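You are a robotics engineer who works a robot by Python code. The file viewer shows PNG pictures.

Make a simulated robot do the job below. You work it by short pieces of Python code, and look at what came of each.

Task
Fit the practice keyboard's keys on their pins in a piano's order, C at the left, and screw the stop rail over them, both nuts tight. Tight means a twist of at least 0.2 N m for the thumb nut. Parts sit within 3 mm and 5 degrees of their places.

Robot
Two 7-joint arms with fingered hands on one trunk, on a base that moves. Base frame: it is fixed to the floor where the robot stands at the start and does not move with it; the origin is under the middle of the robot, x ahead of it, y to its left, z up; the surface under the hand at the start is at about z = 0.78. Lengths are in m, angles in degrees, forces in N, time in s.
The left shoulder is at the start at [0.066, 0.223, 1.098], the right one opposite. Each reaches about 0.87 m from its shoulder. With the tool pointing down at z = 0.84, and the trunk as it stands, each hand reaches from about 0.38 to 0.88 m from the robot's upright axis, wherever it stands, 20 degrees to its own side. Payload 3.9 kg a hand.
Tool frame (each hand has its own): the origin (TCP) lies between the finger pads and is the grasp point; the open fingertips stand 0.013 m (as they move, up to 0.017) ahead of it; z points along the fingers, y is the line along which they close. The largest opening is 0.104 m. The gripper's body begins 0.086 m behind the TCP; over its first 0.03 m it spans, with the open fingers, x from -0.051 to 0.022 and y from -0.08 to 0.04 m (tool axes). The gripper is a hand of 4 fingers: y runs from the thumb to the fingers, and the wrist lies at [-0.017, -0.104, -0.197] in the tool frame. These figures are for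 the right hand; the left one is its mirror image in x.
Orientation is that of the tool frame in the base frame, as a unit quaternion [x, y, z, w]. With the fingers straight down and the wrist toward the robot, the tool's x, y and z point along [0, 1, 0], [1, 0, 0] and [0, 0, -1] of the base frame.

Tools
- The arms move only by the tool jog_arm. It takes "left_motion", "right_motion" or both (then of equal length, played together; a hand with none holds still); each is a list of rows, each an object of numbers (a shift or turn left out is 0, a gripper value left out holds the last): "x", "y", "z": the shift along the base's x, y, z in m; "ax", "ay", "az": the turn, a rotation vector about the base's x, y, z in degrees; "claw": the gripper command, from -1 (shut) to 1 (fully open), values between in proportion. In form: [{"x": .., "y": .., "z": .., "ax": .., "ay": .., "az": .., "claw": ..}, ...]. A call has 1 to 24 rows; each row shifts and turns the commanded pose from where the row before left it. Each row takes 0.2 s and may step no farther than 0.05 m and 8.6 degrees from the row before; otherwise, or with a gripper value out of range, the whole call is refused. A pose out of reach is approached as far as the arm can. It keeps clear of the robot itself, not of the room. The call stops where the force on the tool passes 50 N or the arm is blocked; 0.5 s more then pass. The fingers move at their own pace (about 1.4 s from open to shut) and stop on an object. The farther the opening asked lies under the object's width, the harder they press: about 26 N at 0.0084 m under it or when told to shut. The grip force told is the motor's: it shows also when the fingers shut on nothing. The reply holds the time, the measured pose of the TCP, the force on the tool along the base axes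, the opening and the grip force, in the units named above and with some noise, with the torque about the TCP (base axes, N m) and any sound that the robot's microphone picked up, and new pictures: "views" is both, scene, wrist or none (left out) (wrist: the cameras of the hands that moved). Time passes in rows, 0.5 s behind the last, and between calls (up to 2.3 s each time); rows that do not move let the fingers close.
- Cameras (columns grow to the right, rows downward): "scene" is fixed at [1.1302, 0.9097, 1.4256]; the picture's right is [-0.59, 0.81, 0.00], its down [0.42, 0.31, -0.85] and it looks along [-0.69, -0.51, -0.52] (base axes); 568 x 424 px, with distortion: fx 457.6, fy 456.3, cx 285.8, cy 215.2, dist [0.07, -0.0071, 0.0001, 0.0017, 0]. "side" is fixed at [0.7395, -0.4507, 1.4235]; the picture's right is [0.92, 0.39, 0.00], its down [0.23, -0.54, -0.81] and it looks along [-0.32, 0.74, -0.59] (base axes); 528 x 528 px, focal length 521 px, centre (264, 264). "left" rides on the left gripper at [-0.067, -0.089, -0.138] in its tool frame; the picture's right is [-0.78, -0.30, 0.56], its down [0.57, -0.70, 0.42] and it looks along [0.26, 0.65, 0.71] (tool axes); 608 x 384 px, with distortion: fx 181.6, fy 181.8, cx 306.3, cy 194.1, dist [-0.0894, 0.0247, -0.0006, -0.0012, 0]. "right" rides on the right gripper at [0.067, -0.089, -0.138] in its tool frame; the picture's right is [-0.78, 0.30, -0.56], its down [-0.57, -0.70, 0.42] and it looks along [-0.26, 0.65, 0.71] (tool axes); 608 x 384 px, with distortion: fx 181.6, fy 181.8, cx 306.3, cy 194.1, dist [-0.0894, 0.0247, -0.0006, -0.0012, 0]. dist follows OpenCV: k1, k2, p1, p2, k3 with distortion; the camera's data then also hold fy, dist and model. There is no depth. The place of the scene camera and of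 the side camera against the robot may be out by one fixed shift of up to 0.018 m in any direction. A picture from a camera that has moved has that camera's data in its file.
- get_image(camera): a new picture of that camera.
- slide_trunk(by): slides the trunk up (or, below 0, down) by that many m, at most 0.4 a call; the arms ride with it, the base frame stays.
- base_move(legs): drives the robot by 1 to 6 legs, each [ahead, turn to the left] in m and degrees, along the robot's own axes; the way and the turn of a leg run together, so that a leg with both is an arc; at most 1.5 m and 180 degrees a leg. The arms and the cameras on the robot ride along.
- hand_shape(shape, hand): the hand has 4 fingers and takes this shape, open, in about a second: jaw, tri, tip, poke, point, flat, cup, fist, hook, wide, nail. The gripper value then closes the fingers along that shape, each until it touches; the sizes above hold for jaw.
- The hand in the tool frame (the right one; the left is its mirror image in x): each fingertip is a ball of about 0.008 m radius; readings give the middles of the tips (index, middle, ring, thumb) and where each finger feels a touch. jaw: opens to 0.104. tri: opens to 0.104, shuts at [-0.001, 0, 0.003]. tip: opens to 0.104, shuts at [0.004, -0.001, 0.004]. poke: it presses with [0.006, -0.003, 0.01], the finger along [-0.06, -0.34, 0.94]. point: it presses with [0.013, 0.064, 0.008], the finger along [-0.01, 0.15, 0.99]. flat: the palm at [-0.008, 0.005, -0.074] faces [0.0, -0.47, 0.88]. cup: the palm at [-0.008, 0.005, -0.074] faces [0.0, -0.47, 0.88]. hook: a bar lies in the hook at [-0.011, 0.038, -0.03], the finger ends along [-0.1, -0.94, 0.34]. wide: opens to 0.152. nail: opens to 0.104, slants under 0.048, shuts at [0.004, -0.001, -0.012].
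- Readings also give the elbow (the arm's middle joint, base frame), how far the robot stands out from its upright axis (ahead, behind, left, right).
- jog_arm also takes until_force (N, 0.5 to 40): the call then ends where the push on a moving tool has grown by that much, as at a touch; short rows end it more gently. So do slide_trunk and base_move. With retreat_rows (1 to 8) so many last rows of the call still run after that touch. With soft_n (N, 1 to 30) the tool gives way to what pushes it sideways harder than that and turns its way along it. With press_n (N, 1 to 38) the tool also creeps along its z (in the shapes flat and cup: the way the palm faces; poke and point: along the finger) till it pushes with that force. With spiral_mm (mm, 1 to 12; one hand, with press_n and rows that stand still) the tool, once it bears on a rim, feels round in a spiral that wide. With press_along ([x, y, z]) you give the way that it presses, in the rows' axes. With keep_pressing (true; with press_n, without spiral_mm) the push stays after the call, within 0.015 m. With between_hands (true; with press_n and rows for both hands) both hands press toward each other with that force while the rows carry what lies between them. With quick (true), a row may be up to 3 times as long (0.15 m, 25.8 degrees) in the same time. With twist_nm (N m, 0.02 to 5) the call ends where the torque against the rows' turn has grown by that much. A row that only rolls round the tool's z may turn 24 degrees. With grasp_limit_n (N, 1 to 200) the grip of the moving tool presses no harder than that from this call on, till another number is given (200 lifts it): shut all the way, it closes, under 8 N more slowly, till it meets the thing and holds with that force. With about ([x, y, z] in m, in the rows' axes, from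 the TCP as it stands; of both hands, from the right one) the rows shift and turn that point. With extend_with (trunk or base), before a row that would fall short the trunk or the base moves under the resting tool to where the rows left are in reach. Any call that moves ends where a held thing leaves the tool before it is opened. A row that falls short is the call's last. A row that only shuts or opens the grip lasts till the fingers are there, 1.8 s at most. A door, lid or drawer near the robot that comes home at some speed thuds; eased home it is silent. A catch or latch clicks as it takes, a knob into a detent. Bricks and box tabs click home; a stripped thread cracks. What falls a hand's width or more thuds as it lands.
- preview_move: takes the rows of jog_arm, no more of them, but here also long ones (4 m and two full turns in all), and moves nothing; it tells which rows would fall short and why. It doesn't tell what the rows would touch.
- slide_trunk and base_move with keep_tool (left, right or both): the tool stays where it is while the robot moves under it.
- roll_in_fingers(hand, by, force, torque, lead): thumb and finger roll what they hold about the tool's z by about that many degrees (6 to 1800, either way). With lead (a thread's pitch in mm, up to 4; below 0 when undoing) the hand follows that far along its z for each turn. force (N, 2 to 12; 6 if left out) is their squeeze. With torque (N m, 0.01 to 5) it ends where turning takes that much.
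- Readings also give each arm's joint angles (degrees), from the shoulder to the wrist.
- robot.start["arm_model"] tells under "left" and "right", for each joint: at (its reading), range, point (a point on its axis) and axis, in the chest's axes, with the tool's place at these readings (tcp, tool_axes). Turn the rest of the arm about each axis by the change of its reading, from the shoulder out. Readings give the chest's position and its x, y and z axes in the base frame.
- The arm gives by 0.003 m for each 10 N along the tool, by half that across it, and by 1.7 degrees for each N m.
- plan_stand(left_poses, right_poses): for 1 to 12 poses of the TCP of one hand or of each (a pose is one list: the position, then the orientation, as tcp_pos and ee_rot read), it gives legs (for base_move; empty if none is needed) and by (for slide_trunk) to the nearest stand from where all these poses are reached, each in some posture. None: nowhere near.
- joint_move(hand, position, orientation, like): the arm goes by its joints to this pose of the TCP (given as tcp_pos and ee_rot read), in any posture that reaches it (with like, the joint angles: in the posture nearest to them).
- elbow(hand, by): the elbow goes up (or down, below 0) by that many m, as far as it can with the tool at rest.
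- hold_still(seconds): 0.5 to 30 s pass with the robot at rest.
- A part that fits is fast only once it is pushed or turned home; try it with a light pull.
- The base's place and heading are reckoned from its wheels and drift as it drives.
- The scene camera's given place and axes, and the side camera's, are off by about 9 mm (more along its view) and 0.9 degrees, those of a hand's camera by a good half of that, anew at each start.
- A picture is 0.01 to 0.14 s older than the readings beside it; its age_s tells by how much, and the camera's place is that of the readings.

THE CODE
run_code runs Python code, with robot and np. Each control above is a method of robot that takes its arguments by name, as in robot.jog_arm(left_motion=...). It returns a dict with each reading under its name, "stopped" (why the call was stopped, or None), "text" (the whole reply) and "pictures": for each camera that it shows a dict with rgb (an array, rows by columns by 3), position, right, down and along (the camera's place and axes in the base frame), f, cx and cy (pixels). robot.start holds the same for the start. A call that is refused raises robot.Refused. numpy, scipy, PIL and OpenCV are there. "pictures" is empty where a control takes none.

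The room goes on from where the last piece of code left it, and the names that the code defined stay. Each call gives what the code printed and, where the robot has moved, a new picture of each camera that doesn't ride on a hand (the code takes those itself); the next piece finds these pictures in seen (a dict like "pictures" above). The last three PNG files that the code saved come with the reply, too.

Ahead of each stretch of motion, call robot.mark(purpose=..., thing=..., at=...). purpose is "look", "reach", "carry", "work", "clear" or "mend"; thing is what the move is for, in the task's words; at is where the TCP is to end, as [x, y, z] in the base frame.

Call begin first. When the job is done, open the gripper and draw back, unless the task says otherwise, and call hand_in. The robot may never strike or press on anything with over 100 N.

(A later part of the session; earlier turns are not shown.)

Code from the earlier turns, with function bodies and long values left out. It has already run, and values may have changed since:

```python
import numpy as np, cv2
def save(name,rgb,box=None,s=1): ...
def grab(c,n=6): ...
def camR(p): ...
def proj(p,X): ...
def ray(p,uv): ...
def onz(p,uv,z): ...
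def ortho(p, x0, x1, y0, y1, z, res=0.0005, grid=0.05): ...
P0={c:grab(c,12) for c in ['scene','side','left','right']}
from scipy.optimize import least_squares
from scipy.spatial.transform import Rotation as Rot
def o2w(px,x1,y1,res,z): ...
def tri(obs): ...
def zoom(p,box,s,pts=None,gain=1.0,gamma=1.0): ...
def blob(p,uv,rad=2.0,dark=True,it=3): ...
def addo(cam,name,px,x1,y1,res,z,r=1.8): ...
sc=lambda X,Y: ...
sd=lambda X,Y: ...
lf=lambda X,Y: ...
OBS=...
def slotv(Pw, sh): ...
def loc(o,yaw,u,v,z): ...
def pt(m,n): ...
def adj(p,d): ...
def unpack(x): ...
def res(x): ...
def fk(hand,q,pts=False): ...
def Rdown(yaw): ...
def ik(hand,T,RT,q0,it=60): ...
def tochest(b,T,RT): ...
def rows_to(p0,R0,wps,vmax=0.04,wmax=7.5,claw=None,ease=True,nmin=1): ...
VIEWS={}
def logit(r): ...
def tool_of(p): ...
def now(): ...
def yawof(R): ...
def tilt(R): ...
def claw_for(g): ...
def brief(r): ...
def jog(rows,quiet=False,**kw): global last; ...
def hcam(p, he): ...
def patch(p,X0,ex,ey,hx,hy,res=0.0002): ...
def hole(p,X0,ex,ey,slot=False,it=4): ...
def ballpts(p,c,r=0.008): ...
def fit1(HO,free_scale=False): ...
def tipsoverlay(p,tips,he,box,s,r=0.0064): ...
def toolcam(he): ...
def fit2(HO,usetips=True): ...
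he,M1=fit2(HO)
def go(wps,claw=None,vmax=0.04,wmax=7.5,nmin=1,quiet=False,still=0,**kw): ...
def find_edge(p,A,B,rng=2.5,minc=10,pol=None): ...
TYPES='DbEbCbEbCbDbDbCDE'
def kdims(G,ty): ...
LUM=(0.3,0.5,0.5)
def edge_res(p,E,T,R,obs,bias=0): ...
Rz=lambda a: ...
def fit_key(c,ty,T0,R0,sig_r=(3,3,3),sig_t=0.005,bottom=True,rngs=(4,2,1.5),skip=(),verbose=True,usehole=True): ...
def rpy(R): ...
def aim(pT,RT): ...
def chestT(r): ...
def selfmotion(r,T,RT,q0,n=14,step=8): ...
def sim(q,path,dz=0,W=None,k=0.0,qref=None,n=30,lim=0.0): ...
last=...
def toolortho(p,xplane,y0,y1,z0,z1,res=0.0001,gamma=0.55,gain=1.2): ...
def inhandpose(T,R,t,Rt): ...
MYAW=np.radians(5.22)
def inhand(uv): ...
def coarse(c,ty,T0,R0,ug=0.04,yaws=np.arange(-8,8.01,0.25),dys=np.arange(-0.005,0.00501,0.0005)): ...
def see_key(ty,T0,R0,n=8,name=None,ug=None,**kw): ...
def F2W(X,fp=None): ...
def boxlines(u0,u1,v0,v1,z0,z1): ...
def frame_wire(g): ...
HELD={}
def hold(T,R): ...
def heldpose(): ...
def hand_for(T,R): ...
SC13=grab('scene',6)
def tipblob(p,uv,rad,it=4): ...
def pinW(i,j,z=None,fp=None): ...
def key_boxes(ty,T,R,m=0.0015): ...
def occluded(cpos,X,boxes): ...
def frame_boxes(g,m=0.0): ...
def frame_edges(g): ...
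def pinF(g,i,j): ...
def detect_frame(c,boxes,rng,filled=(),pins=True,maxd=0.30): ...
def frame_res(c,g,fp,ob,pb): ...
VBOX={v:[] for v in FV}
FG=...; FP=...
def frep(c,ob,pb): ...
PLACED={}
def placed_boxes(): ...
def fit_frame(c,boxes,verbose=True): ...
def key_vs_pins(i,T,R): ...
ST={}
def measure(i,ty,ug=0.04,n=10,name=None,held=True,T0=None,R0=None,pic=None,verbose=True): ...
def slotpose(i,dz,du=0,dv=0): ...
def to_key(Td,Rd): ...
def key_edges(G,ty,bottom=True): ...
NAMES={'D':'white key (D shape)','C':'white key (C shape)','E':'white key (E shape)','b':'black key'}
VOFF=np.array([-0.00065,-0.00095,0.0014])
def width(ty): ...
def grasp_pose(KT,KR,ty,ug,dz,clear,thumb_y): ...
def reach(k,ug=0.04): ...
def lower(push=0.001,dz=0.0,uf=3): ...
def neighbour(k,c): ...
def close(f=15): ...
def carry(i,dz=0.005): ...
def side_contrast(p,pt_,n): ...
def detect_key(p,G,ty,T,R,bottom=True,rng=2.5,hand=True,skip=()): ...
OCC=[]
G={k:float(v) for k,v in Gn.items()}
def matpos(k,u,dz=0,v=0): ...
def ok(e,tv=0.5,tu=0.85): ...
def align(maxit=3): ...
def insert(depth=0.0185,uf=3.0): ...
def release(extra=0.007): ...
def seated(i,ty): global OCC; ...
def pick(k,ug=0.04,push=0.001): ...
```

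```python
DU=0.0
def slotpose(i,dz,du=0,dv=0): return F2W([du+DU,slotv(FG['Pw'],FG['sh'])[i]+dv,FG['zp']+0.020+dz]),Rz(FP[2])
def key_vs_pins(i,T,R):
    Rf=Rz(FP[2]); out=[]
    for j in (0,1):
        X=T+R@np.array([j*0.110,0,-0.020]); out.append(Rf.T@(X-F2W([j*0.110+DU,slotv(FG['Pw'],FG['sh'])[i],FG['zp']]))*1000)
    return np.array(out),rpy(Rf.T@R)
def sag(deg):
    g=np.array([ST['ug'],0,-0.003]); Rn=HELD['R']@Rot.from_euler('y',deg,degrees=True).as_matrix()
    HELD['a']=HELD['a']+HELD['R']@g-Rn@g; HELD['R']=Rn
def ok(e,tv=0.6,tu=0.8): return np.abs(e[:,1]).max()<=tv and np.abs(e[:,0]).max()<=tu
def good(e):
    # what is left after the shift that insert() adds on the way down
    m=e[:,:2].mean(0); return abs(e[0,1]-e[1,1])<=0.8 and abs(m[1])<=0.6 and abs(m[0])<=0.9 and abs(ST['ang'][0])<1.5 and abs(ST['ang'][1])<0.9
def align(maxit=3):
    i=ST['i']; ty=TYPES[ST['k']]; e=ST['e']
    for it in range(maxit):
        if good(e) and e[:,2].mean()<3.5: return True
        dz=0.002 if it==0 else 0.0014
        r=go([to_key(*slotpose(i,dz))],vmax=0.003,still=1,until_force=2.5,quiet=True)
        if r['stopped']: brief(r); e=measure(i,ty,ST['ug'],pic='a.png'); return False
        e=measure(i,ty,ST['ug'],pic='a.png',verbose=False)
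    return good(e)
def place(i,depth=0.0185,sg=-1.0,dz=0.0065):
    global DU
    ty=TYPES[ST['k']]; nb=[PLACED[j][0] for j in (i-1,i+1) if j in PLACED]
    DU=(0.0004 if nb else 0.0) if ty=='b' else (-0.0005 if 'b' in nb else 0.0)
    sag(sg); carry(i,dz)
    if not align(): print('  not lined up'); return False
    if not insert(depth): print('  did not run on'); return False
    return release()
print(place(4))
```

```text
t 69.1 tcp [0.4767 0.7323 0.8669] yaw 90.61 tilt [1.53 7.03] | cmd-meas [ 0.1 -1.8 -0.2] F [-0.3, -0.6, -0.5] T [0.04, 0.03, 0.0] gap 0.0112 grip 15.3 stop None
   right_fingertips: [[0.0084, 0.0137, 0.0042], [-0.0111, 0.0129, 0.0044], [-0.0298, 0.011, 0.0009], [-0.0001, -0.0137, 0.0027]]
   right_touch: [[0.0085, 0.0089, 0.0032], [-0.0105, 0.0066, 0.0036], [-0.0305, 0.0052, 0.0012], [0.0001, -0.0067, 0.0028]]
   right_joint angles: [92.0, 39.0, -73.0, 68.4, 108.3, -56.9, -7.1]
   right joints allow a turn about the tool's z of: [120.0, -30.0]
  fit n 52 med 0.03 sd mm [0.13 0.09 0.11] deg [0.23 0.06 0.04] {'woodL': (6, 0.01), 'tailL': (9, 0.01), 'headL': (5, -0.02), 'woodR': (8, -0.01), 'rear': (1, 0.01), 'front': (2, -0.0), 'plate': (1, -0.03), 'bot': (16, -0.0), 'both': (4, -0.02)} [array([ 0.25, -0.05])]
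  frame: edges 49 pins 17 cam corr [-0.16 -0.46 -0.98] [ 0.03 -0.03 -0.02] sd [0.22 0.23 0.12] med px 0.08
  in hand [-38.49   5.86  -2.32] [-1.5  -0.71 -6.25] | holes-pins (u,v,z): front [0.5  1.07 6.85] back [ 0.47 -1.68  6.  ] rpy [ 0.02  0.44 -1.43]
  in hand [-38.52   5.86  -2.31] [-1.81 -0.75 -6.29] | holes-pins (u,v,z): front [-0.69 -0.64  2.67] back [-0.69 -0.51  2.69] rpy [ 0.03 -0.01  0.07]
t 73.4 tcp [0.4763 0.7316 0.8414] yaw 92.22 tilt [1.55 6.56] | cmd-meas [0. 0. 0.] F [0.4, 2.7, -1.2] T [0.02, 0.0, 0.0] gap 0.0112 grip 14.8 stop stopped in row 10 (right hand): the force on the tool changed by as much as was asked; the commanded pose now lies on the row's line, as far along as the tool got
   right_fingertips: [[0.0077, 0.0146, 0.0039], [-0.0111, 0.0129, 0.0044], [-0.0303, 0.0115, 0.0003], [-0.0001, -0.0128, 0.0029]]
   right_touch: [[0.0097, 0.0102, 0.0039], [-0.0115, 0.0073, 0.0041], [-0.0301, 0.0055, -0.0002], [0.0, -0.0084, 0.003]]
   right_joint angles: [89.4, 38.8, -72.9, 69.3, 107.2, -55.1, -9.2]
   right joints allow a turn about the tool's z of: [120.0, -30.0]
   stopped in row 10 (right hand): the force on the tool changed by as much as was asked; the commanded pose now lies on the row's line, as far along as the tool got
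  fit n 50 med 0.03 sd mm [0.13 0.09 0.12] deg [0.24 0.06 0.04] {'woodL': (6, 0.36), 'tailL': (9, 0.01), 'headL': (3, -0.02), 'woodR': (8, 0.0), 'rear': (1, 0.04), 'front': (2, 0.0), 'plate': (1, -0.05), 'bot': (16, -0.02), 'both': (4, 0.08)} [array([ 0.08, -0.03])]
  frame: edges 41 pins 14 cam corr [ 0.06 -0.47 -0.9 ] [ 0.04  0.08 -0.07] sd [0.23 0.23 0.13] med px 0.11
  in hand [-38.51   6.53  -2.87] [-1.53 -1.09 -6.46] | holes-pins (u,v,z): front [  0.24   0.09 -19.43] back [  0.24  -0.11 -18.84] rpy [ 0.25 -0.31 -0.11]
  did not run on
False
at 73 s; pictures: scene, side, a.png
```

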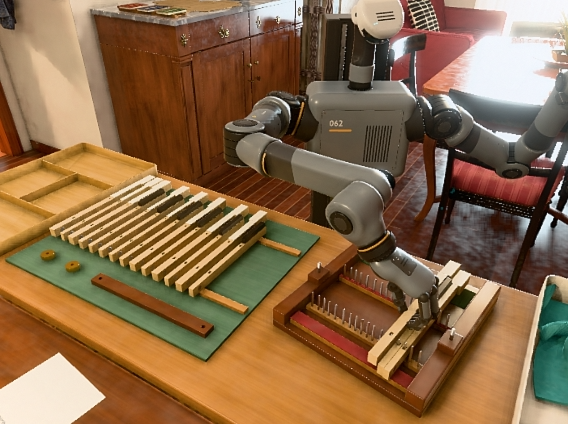

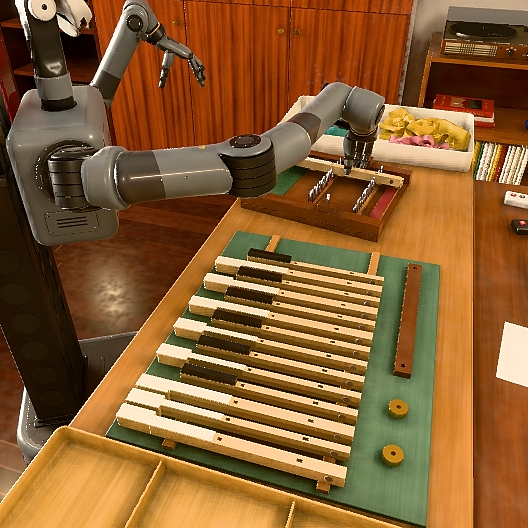

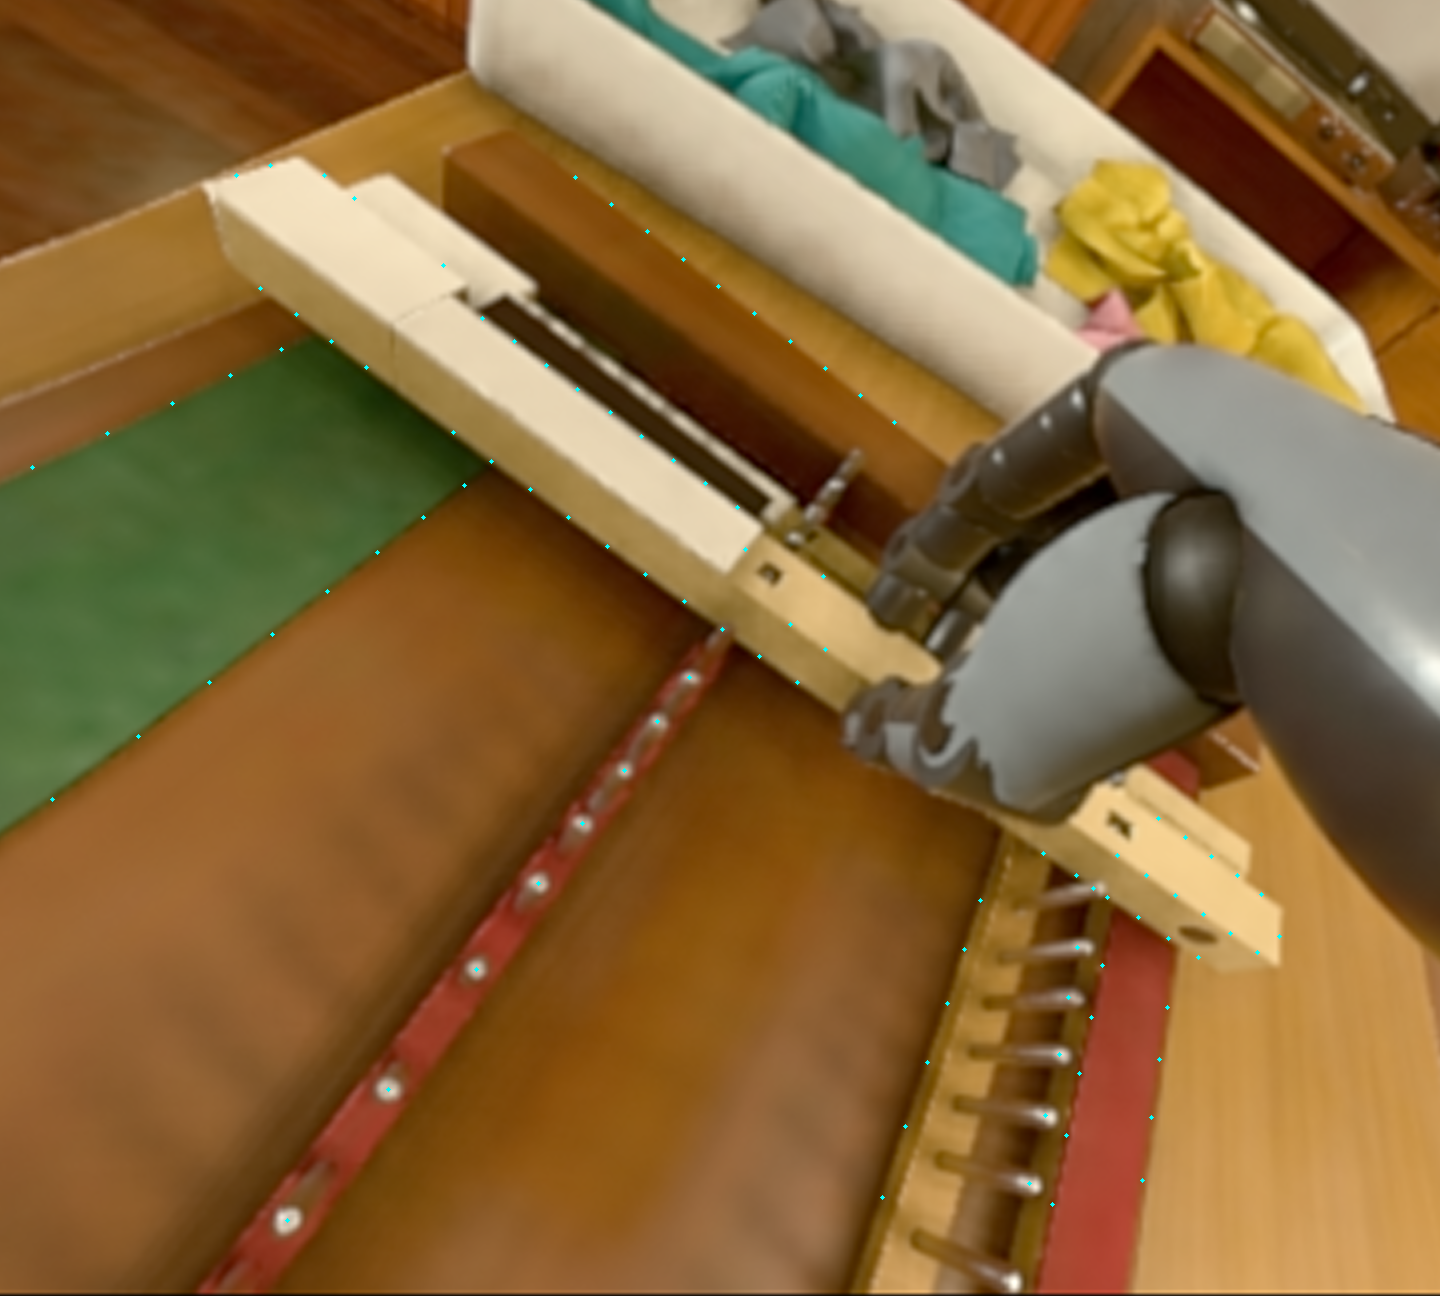

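```python
_ins=insert
def insert(depth=0.0185,uf=3.5):
    _ins(depth,uf); e=ST['e']
    return e[:,2].max()<-min(12,depth*1000-3) and abs(ST['ang'][1])<1.5
print(release())
```

```text
fit n 51 med 0.07 sd mm [0.24 0.1  0.14] deg [0.26 0.1  0.06] {'woodL': (5, -0.24), 'tailL': (9, -0.05), 'headL': (4, -0.63), 'woodR': (8, 0.06), 'rear': (1, -0.05), 'front': (2, 0.04), 'plate': (1, -0.33), 'bot': (17, 0.02), 'both': (4, 0.1)} [array([-0.  ,  0.34])]
  frame: edges 39 pins 15 cam corr [-0.03 -0.39 -0.97] [ 0.05  0.06 -0.08] sd [0.21 0.22 0.13] med px 0.1
  in hand [-37.82   6.76 -15.48] [-1.86 -0.86 -6.68] | holes-pins (u,v,z): front [  0.76   0.53 -32.12] back [  0.76  -0.09 -31.92] rpy [-0.09 -0.11 -0.32]
  seated
True
at 75 s; pictures: scene, side, b.png
```

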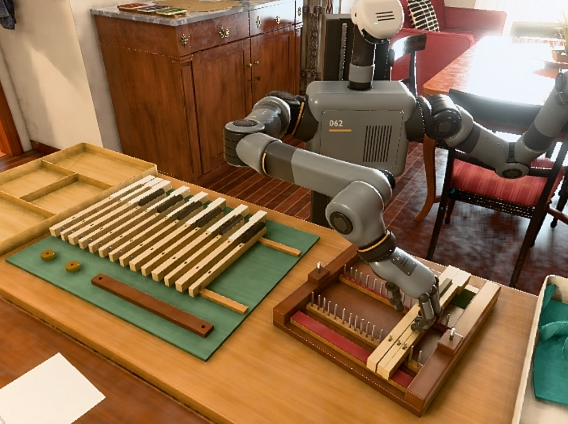

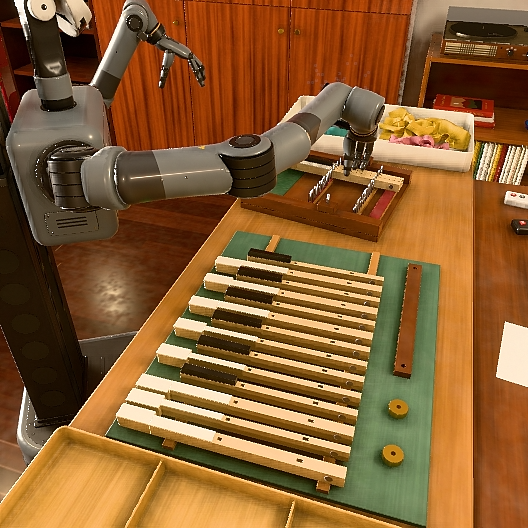

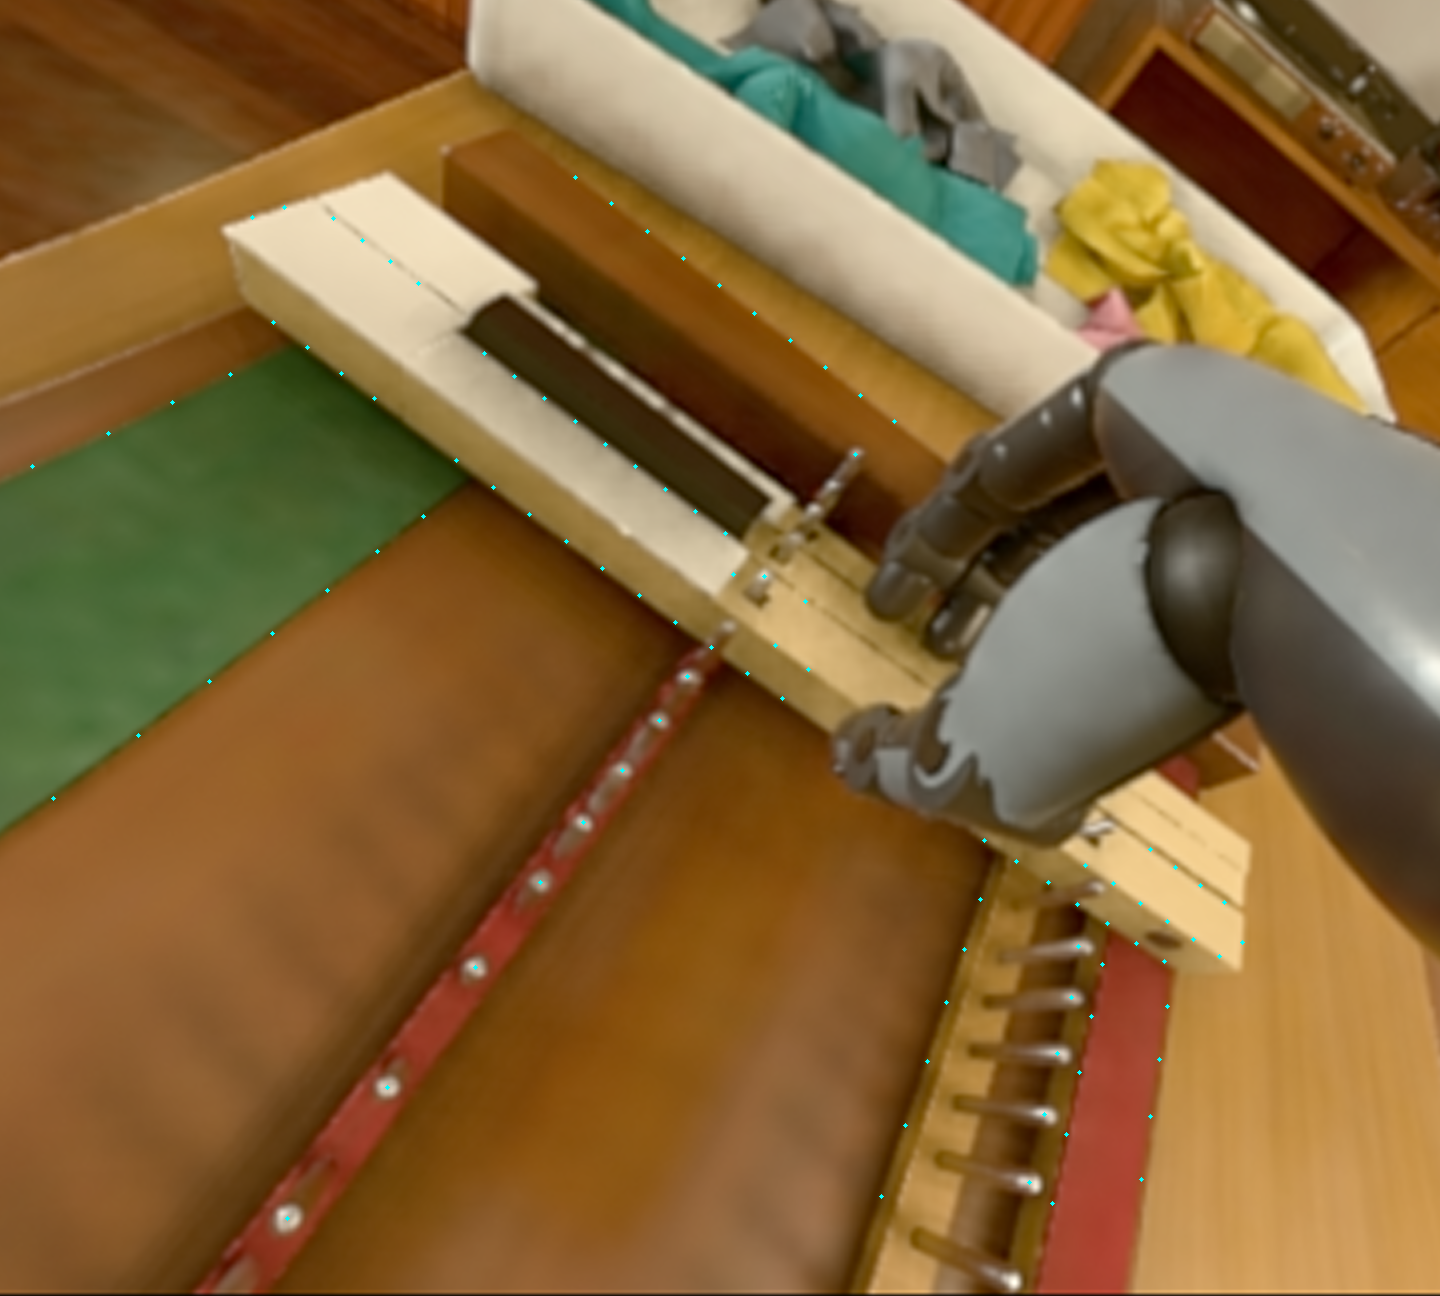

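```python
def recal(cam):
    ob=[]
    for c_,n,uv in OBS:
        if c_!=cam or not isinstance(n,tuple): continue
        if n[0]=='h': ob.append((matpos(n[1],n[2]*0.11),uv))
        elif n[0]=='pt': ob.append((F2W([n[2]*0.11,slotv(FG['Pw'],FG['sh'])[n[1]],FG['zp']-0.0005]),uv))
        elif n[0]=='pb' and n[2]==0: ob.append((F2W([0,slotv(FG['Pw'],FG['sh'])[n[1]],0.8053]),uv))
    X=np.array([o[0] for o in ob]); U=np.array([o[1] for o in ob])
    S=least_squares(lambda d:np.r_[((proj(adj(P0[cam],d),X)-U)/0.3).ravel(),d[:3]/0.02,d[3:]/0.02],np.zeros(6),x_scale=0.001,loss='cauchy')
    print(cam,(S.x[:3]*1000).round(1),np.degrees(S.x[3:]).round(2),np.median(np.abs(S.fun))*0.3); return S.x
DS={c_:recal(c_) for c_ in ['scene','side']}
def fixed(cam,n=4): return adj(grab(cam,n),DS[cam])
cs_=adj(SC13,DS['scene']); t,Rt=tool_of(VIEWS['v13'])
J={'ring':[(-0.029,0.0104,0.0017),(-0.032,0.023,-0.007),(-0.036,0.034,-0.028),(-0.038,0.030,-0.070)],'mid':[(-0.0107,0.0107,0.0042),(-0.011,0.023,-0.005),(-0.012,0.034,-0.027),(-0.012,0.030,-0.074)]}
pts=np.vstack([ballpts(cs_,t+Rt@np.array(q),0.009) for f in J.values() for q in f]+[proj(cs_,F2W(frame_wire(FG)[-70:]))])
save('a.png',zoom(cs_,(405,265,480,365),12,pts,gamma=0.7))
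c=hcam(VIEWS['v12'],he); d,_,_=fit_frame(c,VBOX['v12']); c=adj(c,d)
im,gx,gy=patch(c,F2W([0.0565,-0.135,0.838]),Rz(FP[2])[:,0],-Rz(FP[2])[:,1],0.035,0.025,0.0001); im=(255*(im.clip(0,255)/255)**0.7).astype(np.uint8).copy()
for a in range(0,701,50):
    for b in range(0,501,50): cv2.circle(im,(a,b),1,(0,255,255),-1)
save('b.png',im,s=1.6)
```

```text
scene [-26.3  -4.8 -11.4] [ 0.47  0.02 -0.76] 0.16473887246870333
side [-13.3   1.8  -9.4] [-0.04 -0.38 -1.11] 0.10334725307137661
  frame: edges 62 pins 12 cam corr [-0.24 -0.64 -0.03] [ 0.16 -0.01 -0.04] sd [0.32 0.23 0.18] med px 0.09
at 75 s; pictures: a.png, b.png
```

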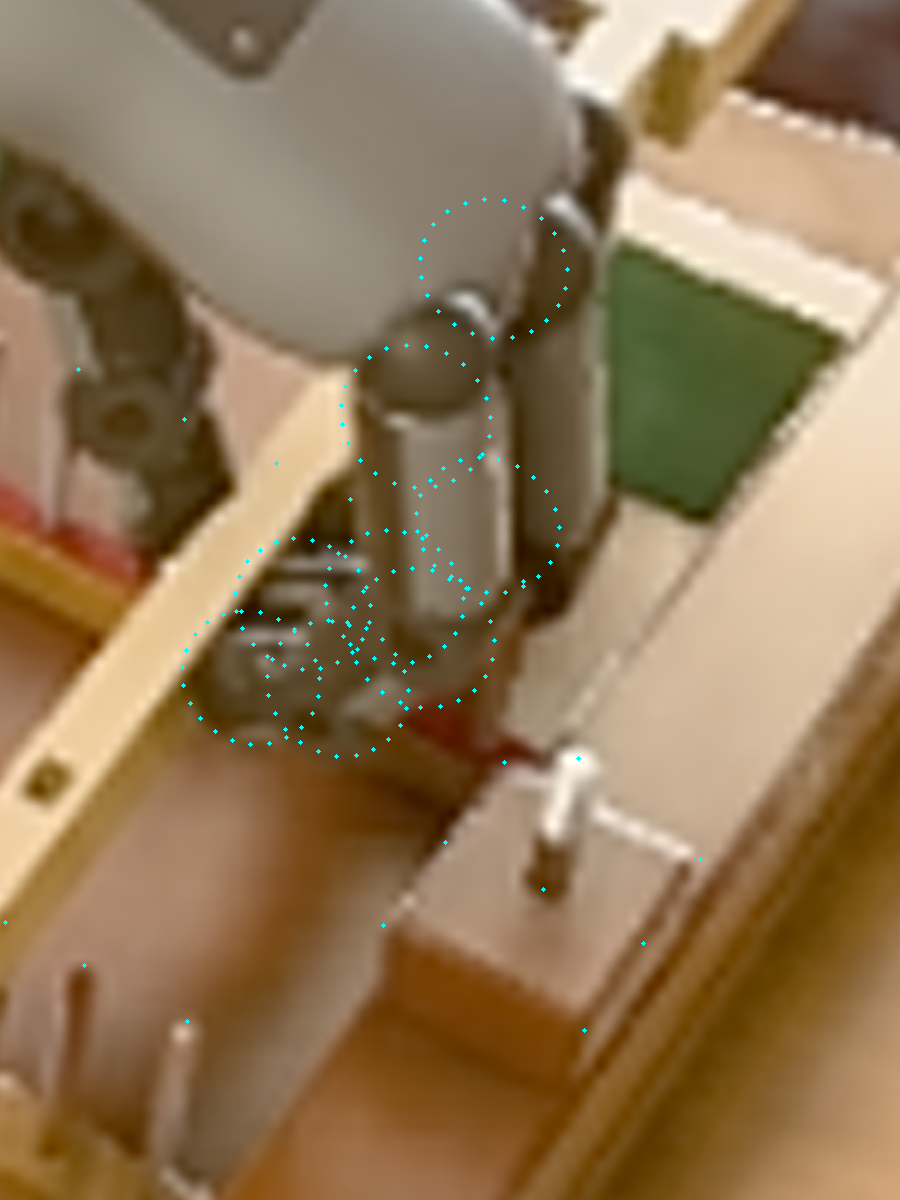

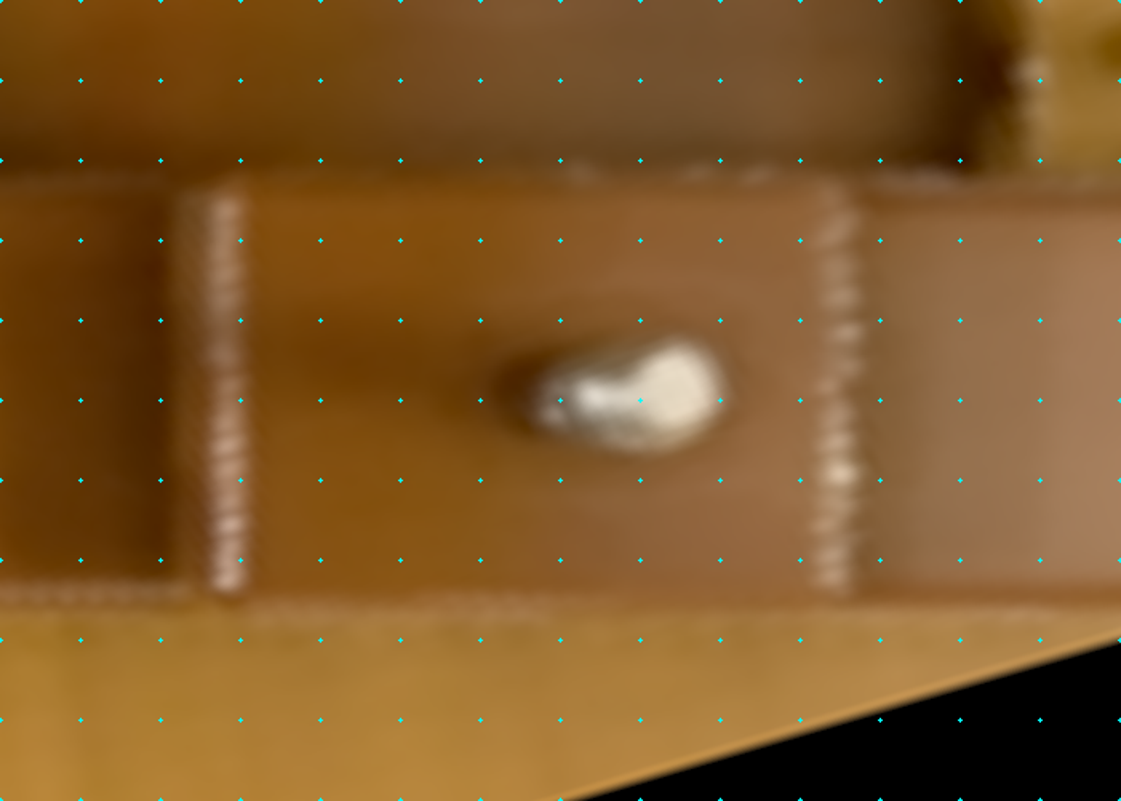

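```python
FG.update(l0=0.035,l1=0.075,us=0.055,vs=0.1348)
print(pick(3,ug=0.004))
```

```text
t 78.2 tcp [0.4811 0.3353 0.8252] yaw 98.07 tilt [-0.99  6.11] | cmd-meas [0.5 0.2 1.3] F [-0.5, -0.4, -0.5] T [0.0, 0.0, 0.0] gap 0.0116 grip 0.1 stop None
   right_fingertips: [[0.0092, 0.0136, 0.0044], [-0.0104, 0.0136, 0.0039], [-0.0302, 0.0147, 0.0004], [0.0003, -0.015, 0.0032]]
   right_joint angles: [66.4, 109.0, -64.2, 119.5, 136.2, -58.0, -42.9]
   right joints allow a turn about the tool's z of: [180.0, -150.0]
  fit n 41 med 0.04 sd mm [0.27 0.2  0.36] deg [0.21 0.19 0.11] {'woodL': (8, 0.04), 'woodR': (9, -0.03), 'rear': (1, 0.01), 'bside': (7, 0.02), 'bot': (15, -0.0), 'bfront': (1, 0.01)} [array([ 0.06, -0.07])]
  key [0.4789 0.3353 0.8139] rpy [-0.58  0.14  5.24] in hand [ -2.12   0.4  -11.3 ] [-0.45 -0.04 -2.83]
  to go (mm) [ 1.15  0.39 -9.9 ] key vs mat model [ 0.6  0.6 -0.7]
t 79.2 tcp [0.4829 0.3355 0.8163] yaw 98.56 tilt [-0.69  5.62] | cmd-meas [-0.2  1.3  0.3] F [-0.6, -1.1, -0.7] T [-0.01, -0.01, 0.01] gap 0.0116 grip 0.0 stop None
   right_fingertips: [[0.0092, 0.0136, 0.0044], [-0.0104, 0.0136, 0.0039], [-0.0302, 0.0147, 0.0004], [0.0003, -0.015, 0.0032]]
   right_joint angles: [65.6, 108.4, -64.6, 119.4, 135.7, -56.8, -44.2]
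   right joints allow a turn about the tool's z of: [180.0, -160.0]
  fit n 41 med 0.05 sd mm [0.45 0.34 0.58] deg [0.26 0.31 0.18] {'woodL': (8, 0.05), 'woodR': (9, -0.04), 'rear': (1, -0.0), 'bside': (7, 0.05), 'bot': (15, -0.02), 'bfront': (1, 0.01)} [array([ 0.15, -0.09])]
  key [0.4787 0.3356 0.814 ] rpy [-0.49  0.05  4.92] in hand [-4.15  0.75 -2.32] [-0.66  0.38 -3.64]
  thumb centre: depth 2.4, off the face 9.2 mm
t 80.2 tcp [0.4827 0.3356 0.8162] yaw 98.58 tilt [-0.7   5.63] | cmd-meas [-0.   1.2  0.4] F [0.2, 0.6, 0.0] T [-0.02, 0.05, -0.02] gap 0.0074 grip 15.2 stop None
   right_mean force: [-0.06, 0.3, 0.23]
   right_fingertips: [[0.0078, 0.0117, 0.0045], [-0.0118, 0.0112, 0.0035], [-0.0298, 0.0086, 0.0017], [0.0, -0.0113, 0.003]]
   right_touch: [[0.0078, 0.0067, 0.0036], [-0.0106, 0.0047, 0.0038], [-0.0292, 0.0031, -0.0005], [-0.001, -0.0042, 0.003]]
   right_joint angles: [65.6, 108.4, -64.6, 119.4, 135.7, -56.8, -44.2]
   right joints allow a turn about the tool's z of: [180.0, -160.0]
  fit n 38 med 0.05 sd mm [0.31 0.23 0.34] deg [0.26 0.2  0.14] {'woodL': (8, 0.04), 'woodR': (9, -0.06), 'rear': (1, 0.01), 'bside': (7, 0.06), 'bot': (12, -0.03), 'bfront': (1, 0.02)} [array([0.03, 0.  ])]
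  key [0.4782 0.3375 0.8141] rpy [-2.72  0.08  2.14] in hand [-4.12  2.53 -2.04] [-2.9   0.38 -6.44]
  tips in key frame [[-4.4, 9.7, -2.6], [15.1, 11.4, -3.4], [33.4, 10.9, -3.4], [6.0, -12.3, -3.0]]
True
at 80 s; pictures: scene, side, a.png
```

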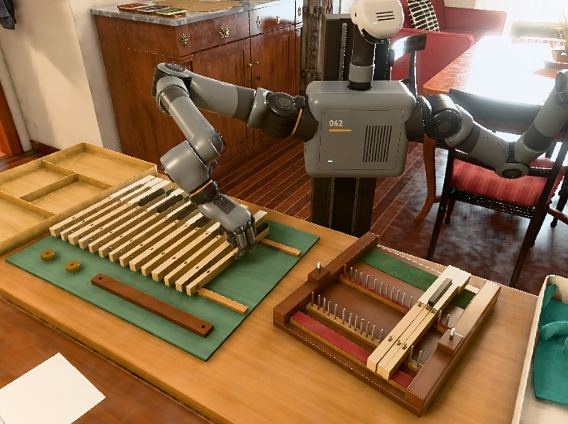

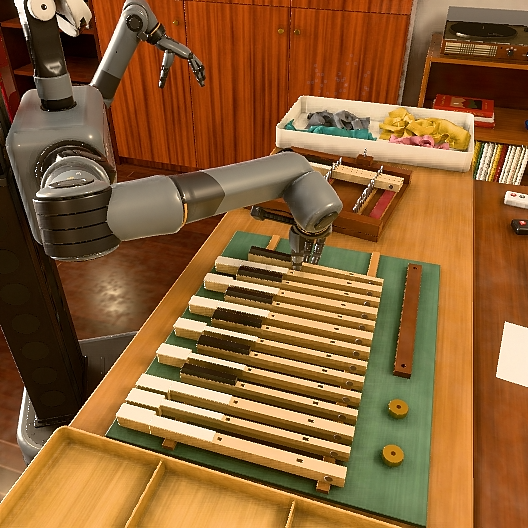

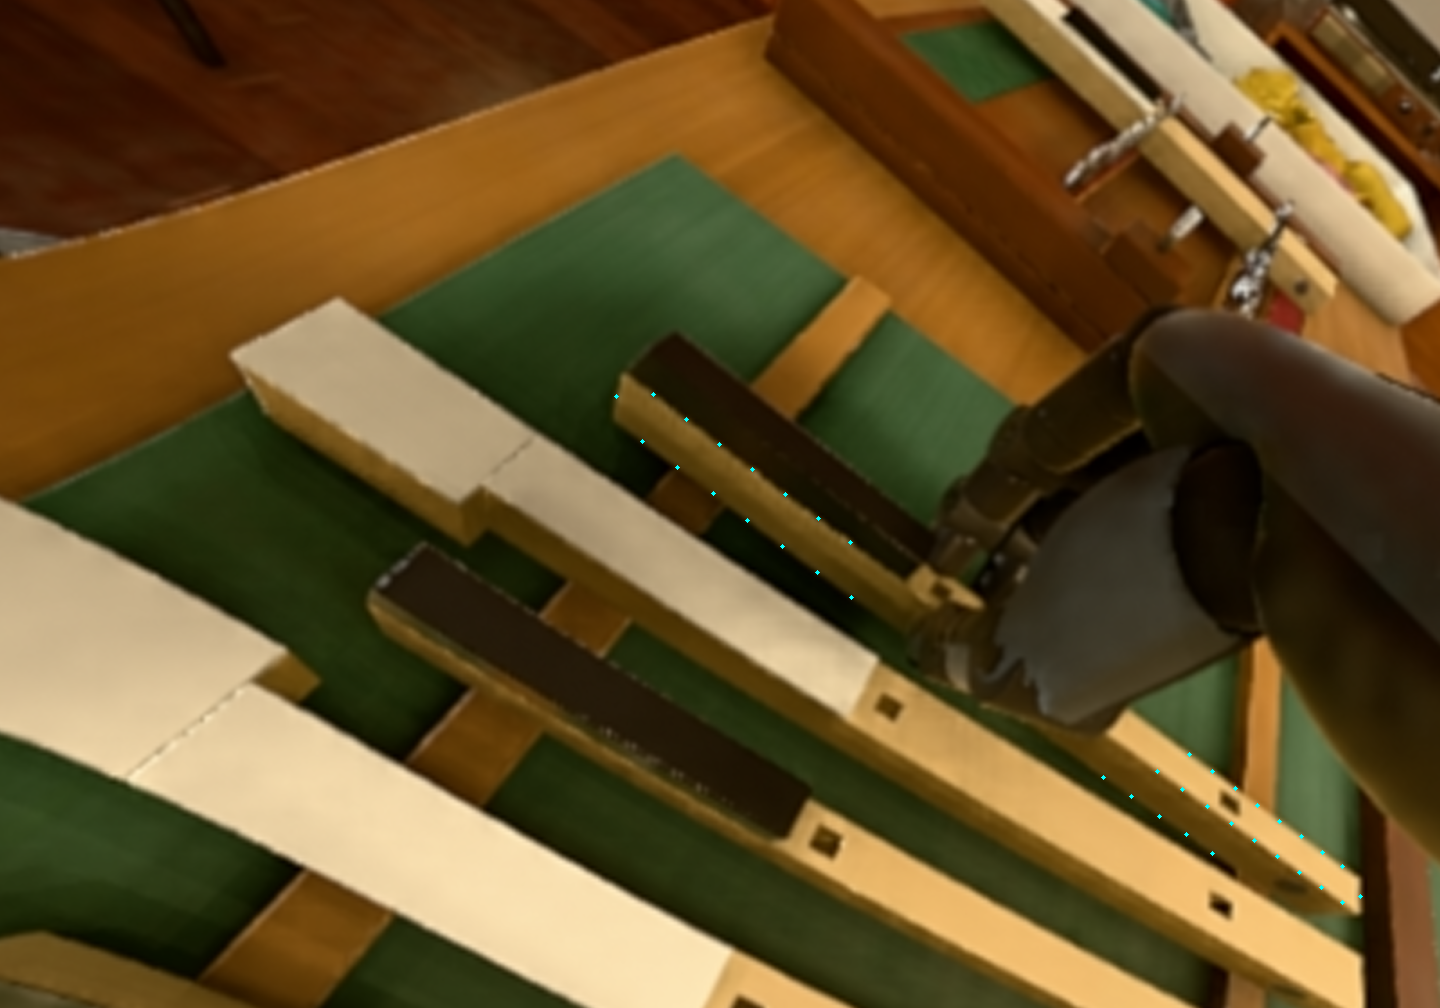

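```python
DU=0.0004; sag(0.7); e=carry(1,0.0065)
S_=fixed('scene'); save('b.png',zoom(S_,(380,250,500,380),7))
```

```text
t 84.1 tcp [0.4452 0.7712 0.866 ] yaw 92.25 tilt [2.64 4.81] | cmd-meas [ 0.6 -0.3  0.6] F [0.1, 0.5, 0.3] T [0.01, 0.0, -0.01] gap 0.0062 grip 14.8 stop None
   right_fingertips: [[0.0078, 0.0117, 0.0045], [-0.0112, 0.0113, 0.0037], [-0.0298, 0.0086, 0.0017], [0.0, -0.0113, 0.003]]
   right_touch: [[0.008, 0.0073, 0.0032], [-0.0114, 0.0048, 0.003], [-0.0296, 0.003, -0.0003], [-0.0013, -0.0055, 0.0027]]
   right_joint angles: [91.5, 32.7, -70.6, 66.8, 101.5, -55.8, -4.2]
   right joints allow a turn about the tool's z of: [110.0, -30.0]
  fit n 42 med 0.04 sd mm [0.32 0.26 0.39] deg [0.25 0.22 0.15] {'woodL': (9, 0.02), 'woodR': (9, -0.04), 'rear': (1, -0.03), 'bside': (7, 0.21), 'bot': (15, -0.02), 'bfront': (1, 0.01)} [array([0.08, 0.01])]
  frame: edges 23 pins 9 cam corr [-0.23 -0.52 -1.43] [-0.01 -0.16 -0.03] sd [0.37 0.32 0.24] med px 0.12
  in hand [-3.36  1.99 -1.78] [-3.12  1.58 -5.67] | holes-pins (u,v,z): front [ 0.94 -1.8   5.29] back [ 0.93 -0.28  4.5 ] rpy [-0.19  0.41  0.79]
at 84 s; pictures: scene, side, a.png, b.png
```

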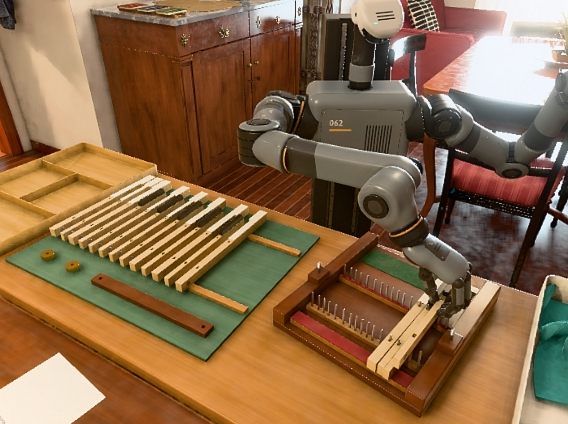

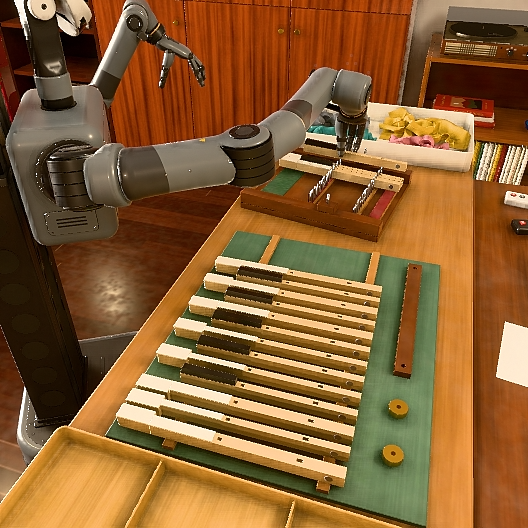

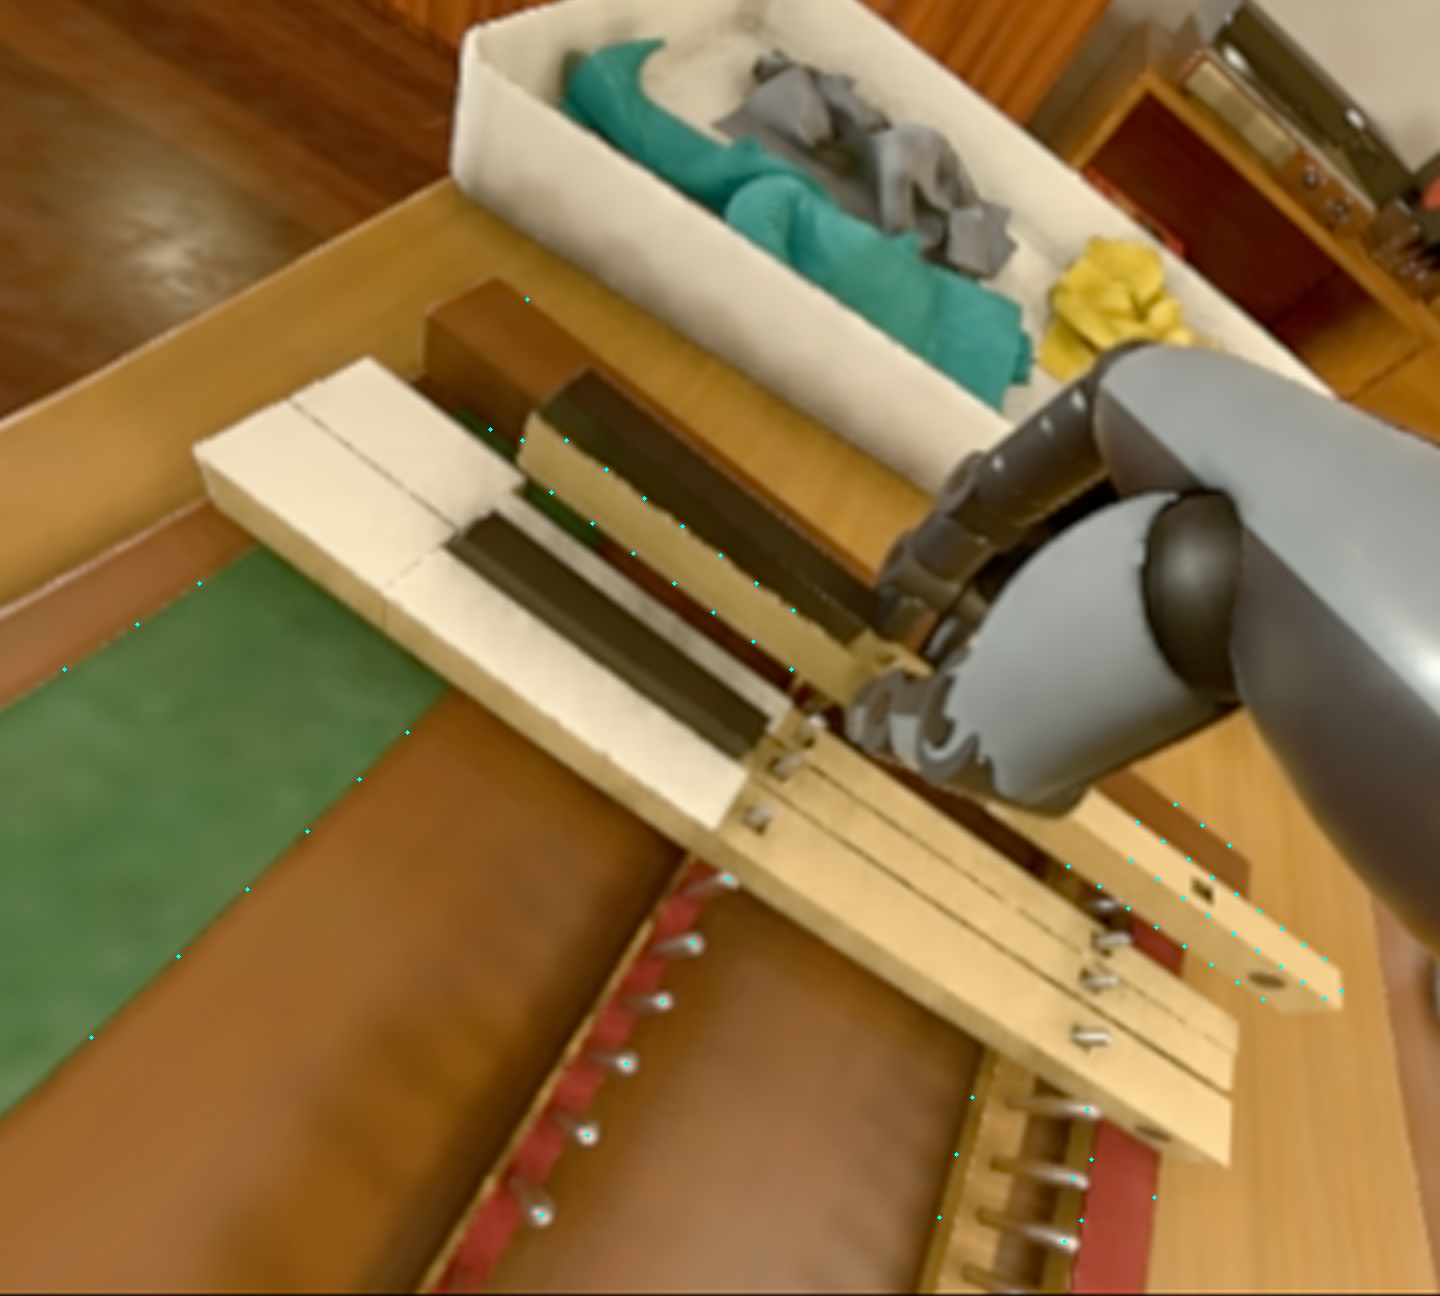

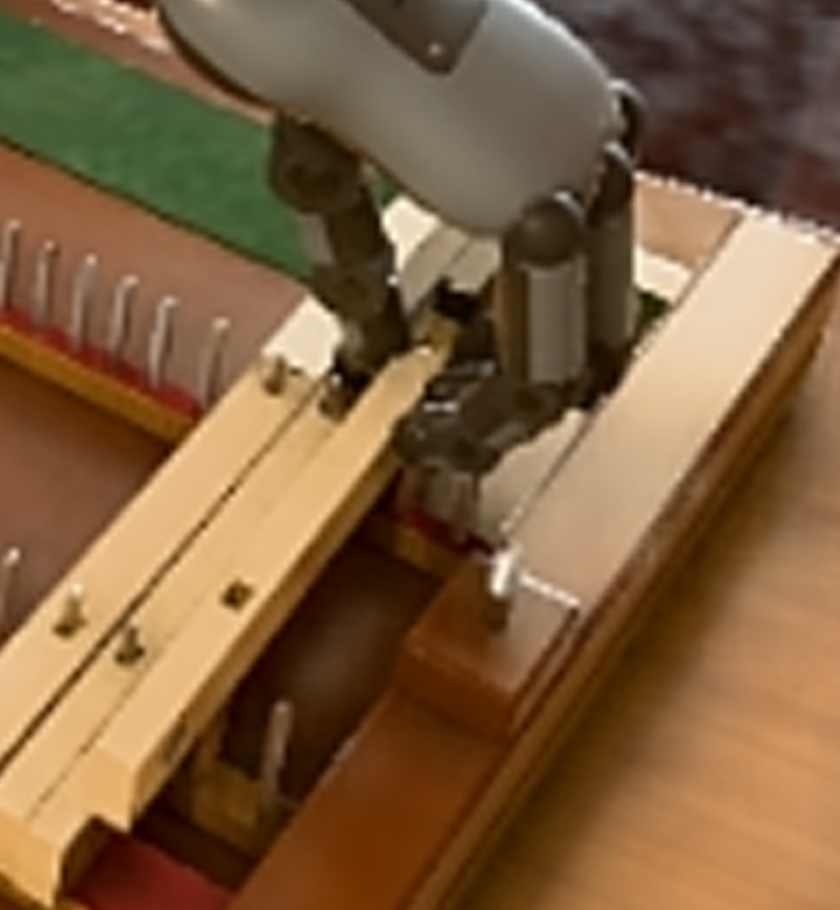

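```python
a=align(); print(a)
if a: print(insert(0.009,uf=3.0))
```

```text
in hand [-3.39  2.05 -1.89] [-3.12  1.54 -5.68] | holes-pins (u,v,z): front [-1.68  0.22  2.13] back [-1.68  0.11  1.92] rpy [ 0.11  0.11 -0.06]
  in hand [-3.37  2.02 -1.84] [-3.1   1.56 -5.67] | holes-pins (u,v,z): front [ 0.26 -0.38  1.78] back [ 0.26 -0.44  1.46] rpy [ 0.13  0.16 -0.03]
True
t 87.3 tcp [0.4451 0.7731 0.8524] yaw 91.51 tilt [2.92 4.52] | cmd-meas [ 1.1 -0.3 -0.4] F [-0.2, -0.5, -0.8] T [0.02, -0.01, 0.0] gap 0.0062 grip 15.2 stop None
   right_fingertips: [[0.0078, 0.0117, 0.0045], [-0.0112, 0.0113, 0.0037], [-0.0298, 0.0086, 0.0017], [0.0, -0.0113, 0.003]]
   right_touch: [[0.009, 0.0078, 0.0038], [-0.0102, 0.0045, 0.0034], [-0.0299, 0.0025, -0.0006], [-0.0007, -0.0056, 0.0028]]
   right_joint angles: [91.2, 32.8, -72.9, 67.7, 101.1, -53.0, -2.8]
   right joints allow a turn about the tool's z of: [110.0, -30.0]
  fit n 42 med 0.09 sd mm [0.38 0.33 0.49] deg [0.34 0.26 0.21] {'woodL': (8, 1.06), 'woodR': (9, -0.04), 'rear': (1, 0.04), 'bside': (7, -0.01), 'bot': (16, -0.03), 'bfront': (1, 0.01)} [array([-0.08,  0.6 ])]
  frame: edges 28 pins 9 cam corr [-0.37 -0.5  -1.75] [-0.01 -0.18 -0.08] sd [0.35 0.33 0.23] med px 0.1
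  in hand [-3.12  1.85 -2.39] [-12.97   1.69  -5.87] | holes-pins (u,v,z): front [ 1.06 -3.35 -8.91] back [ 1.06 -3.76 -9.43] rpy [-9.79  0.27 -0.21]
True
at 87 s; pictures: scene, side, a.png
```

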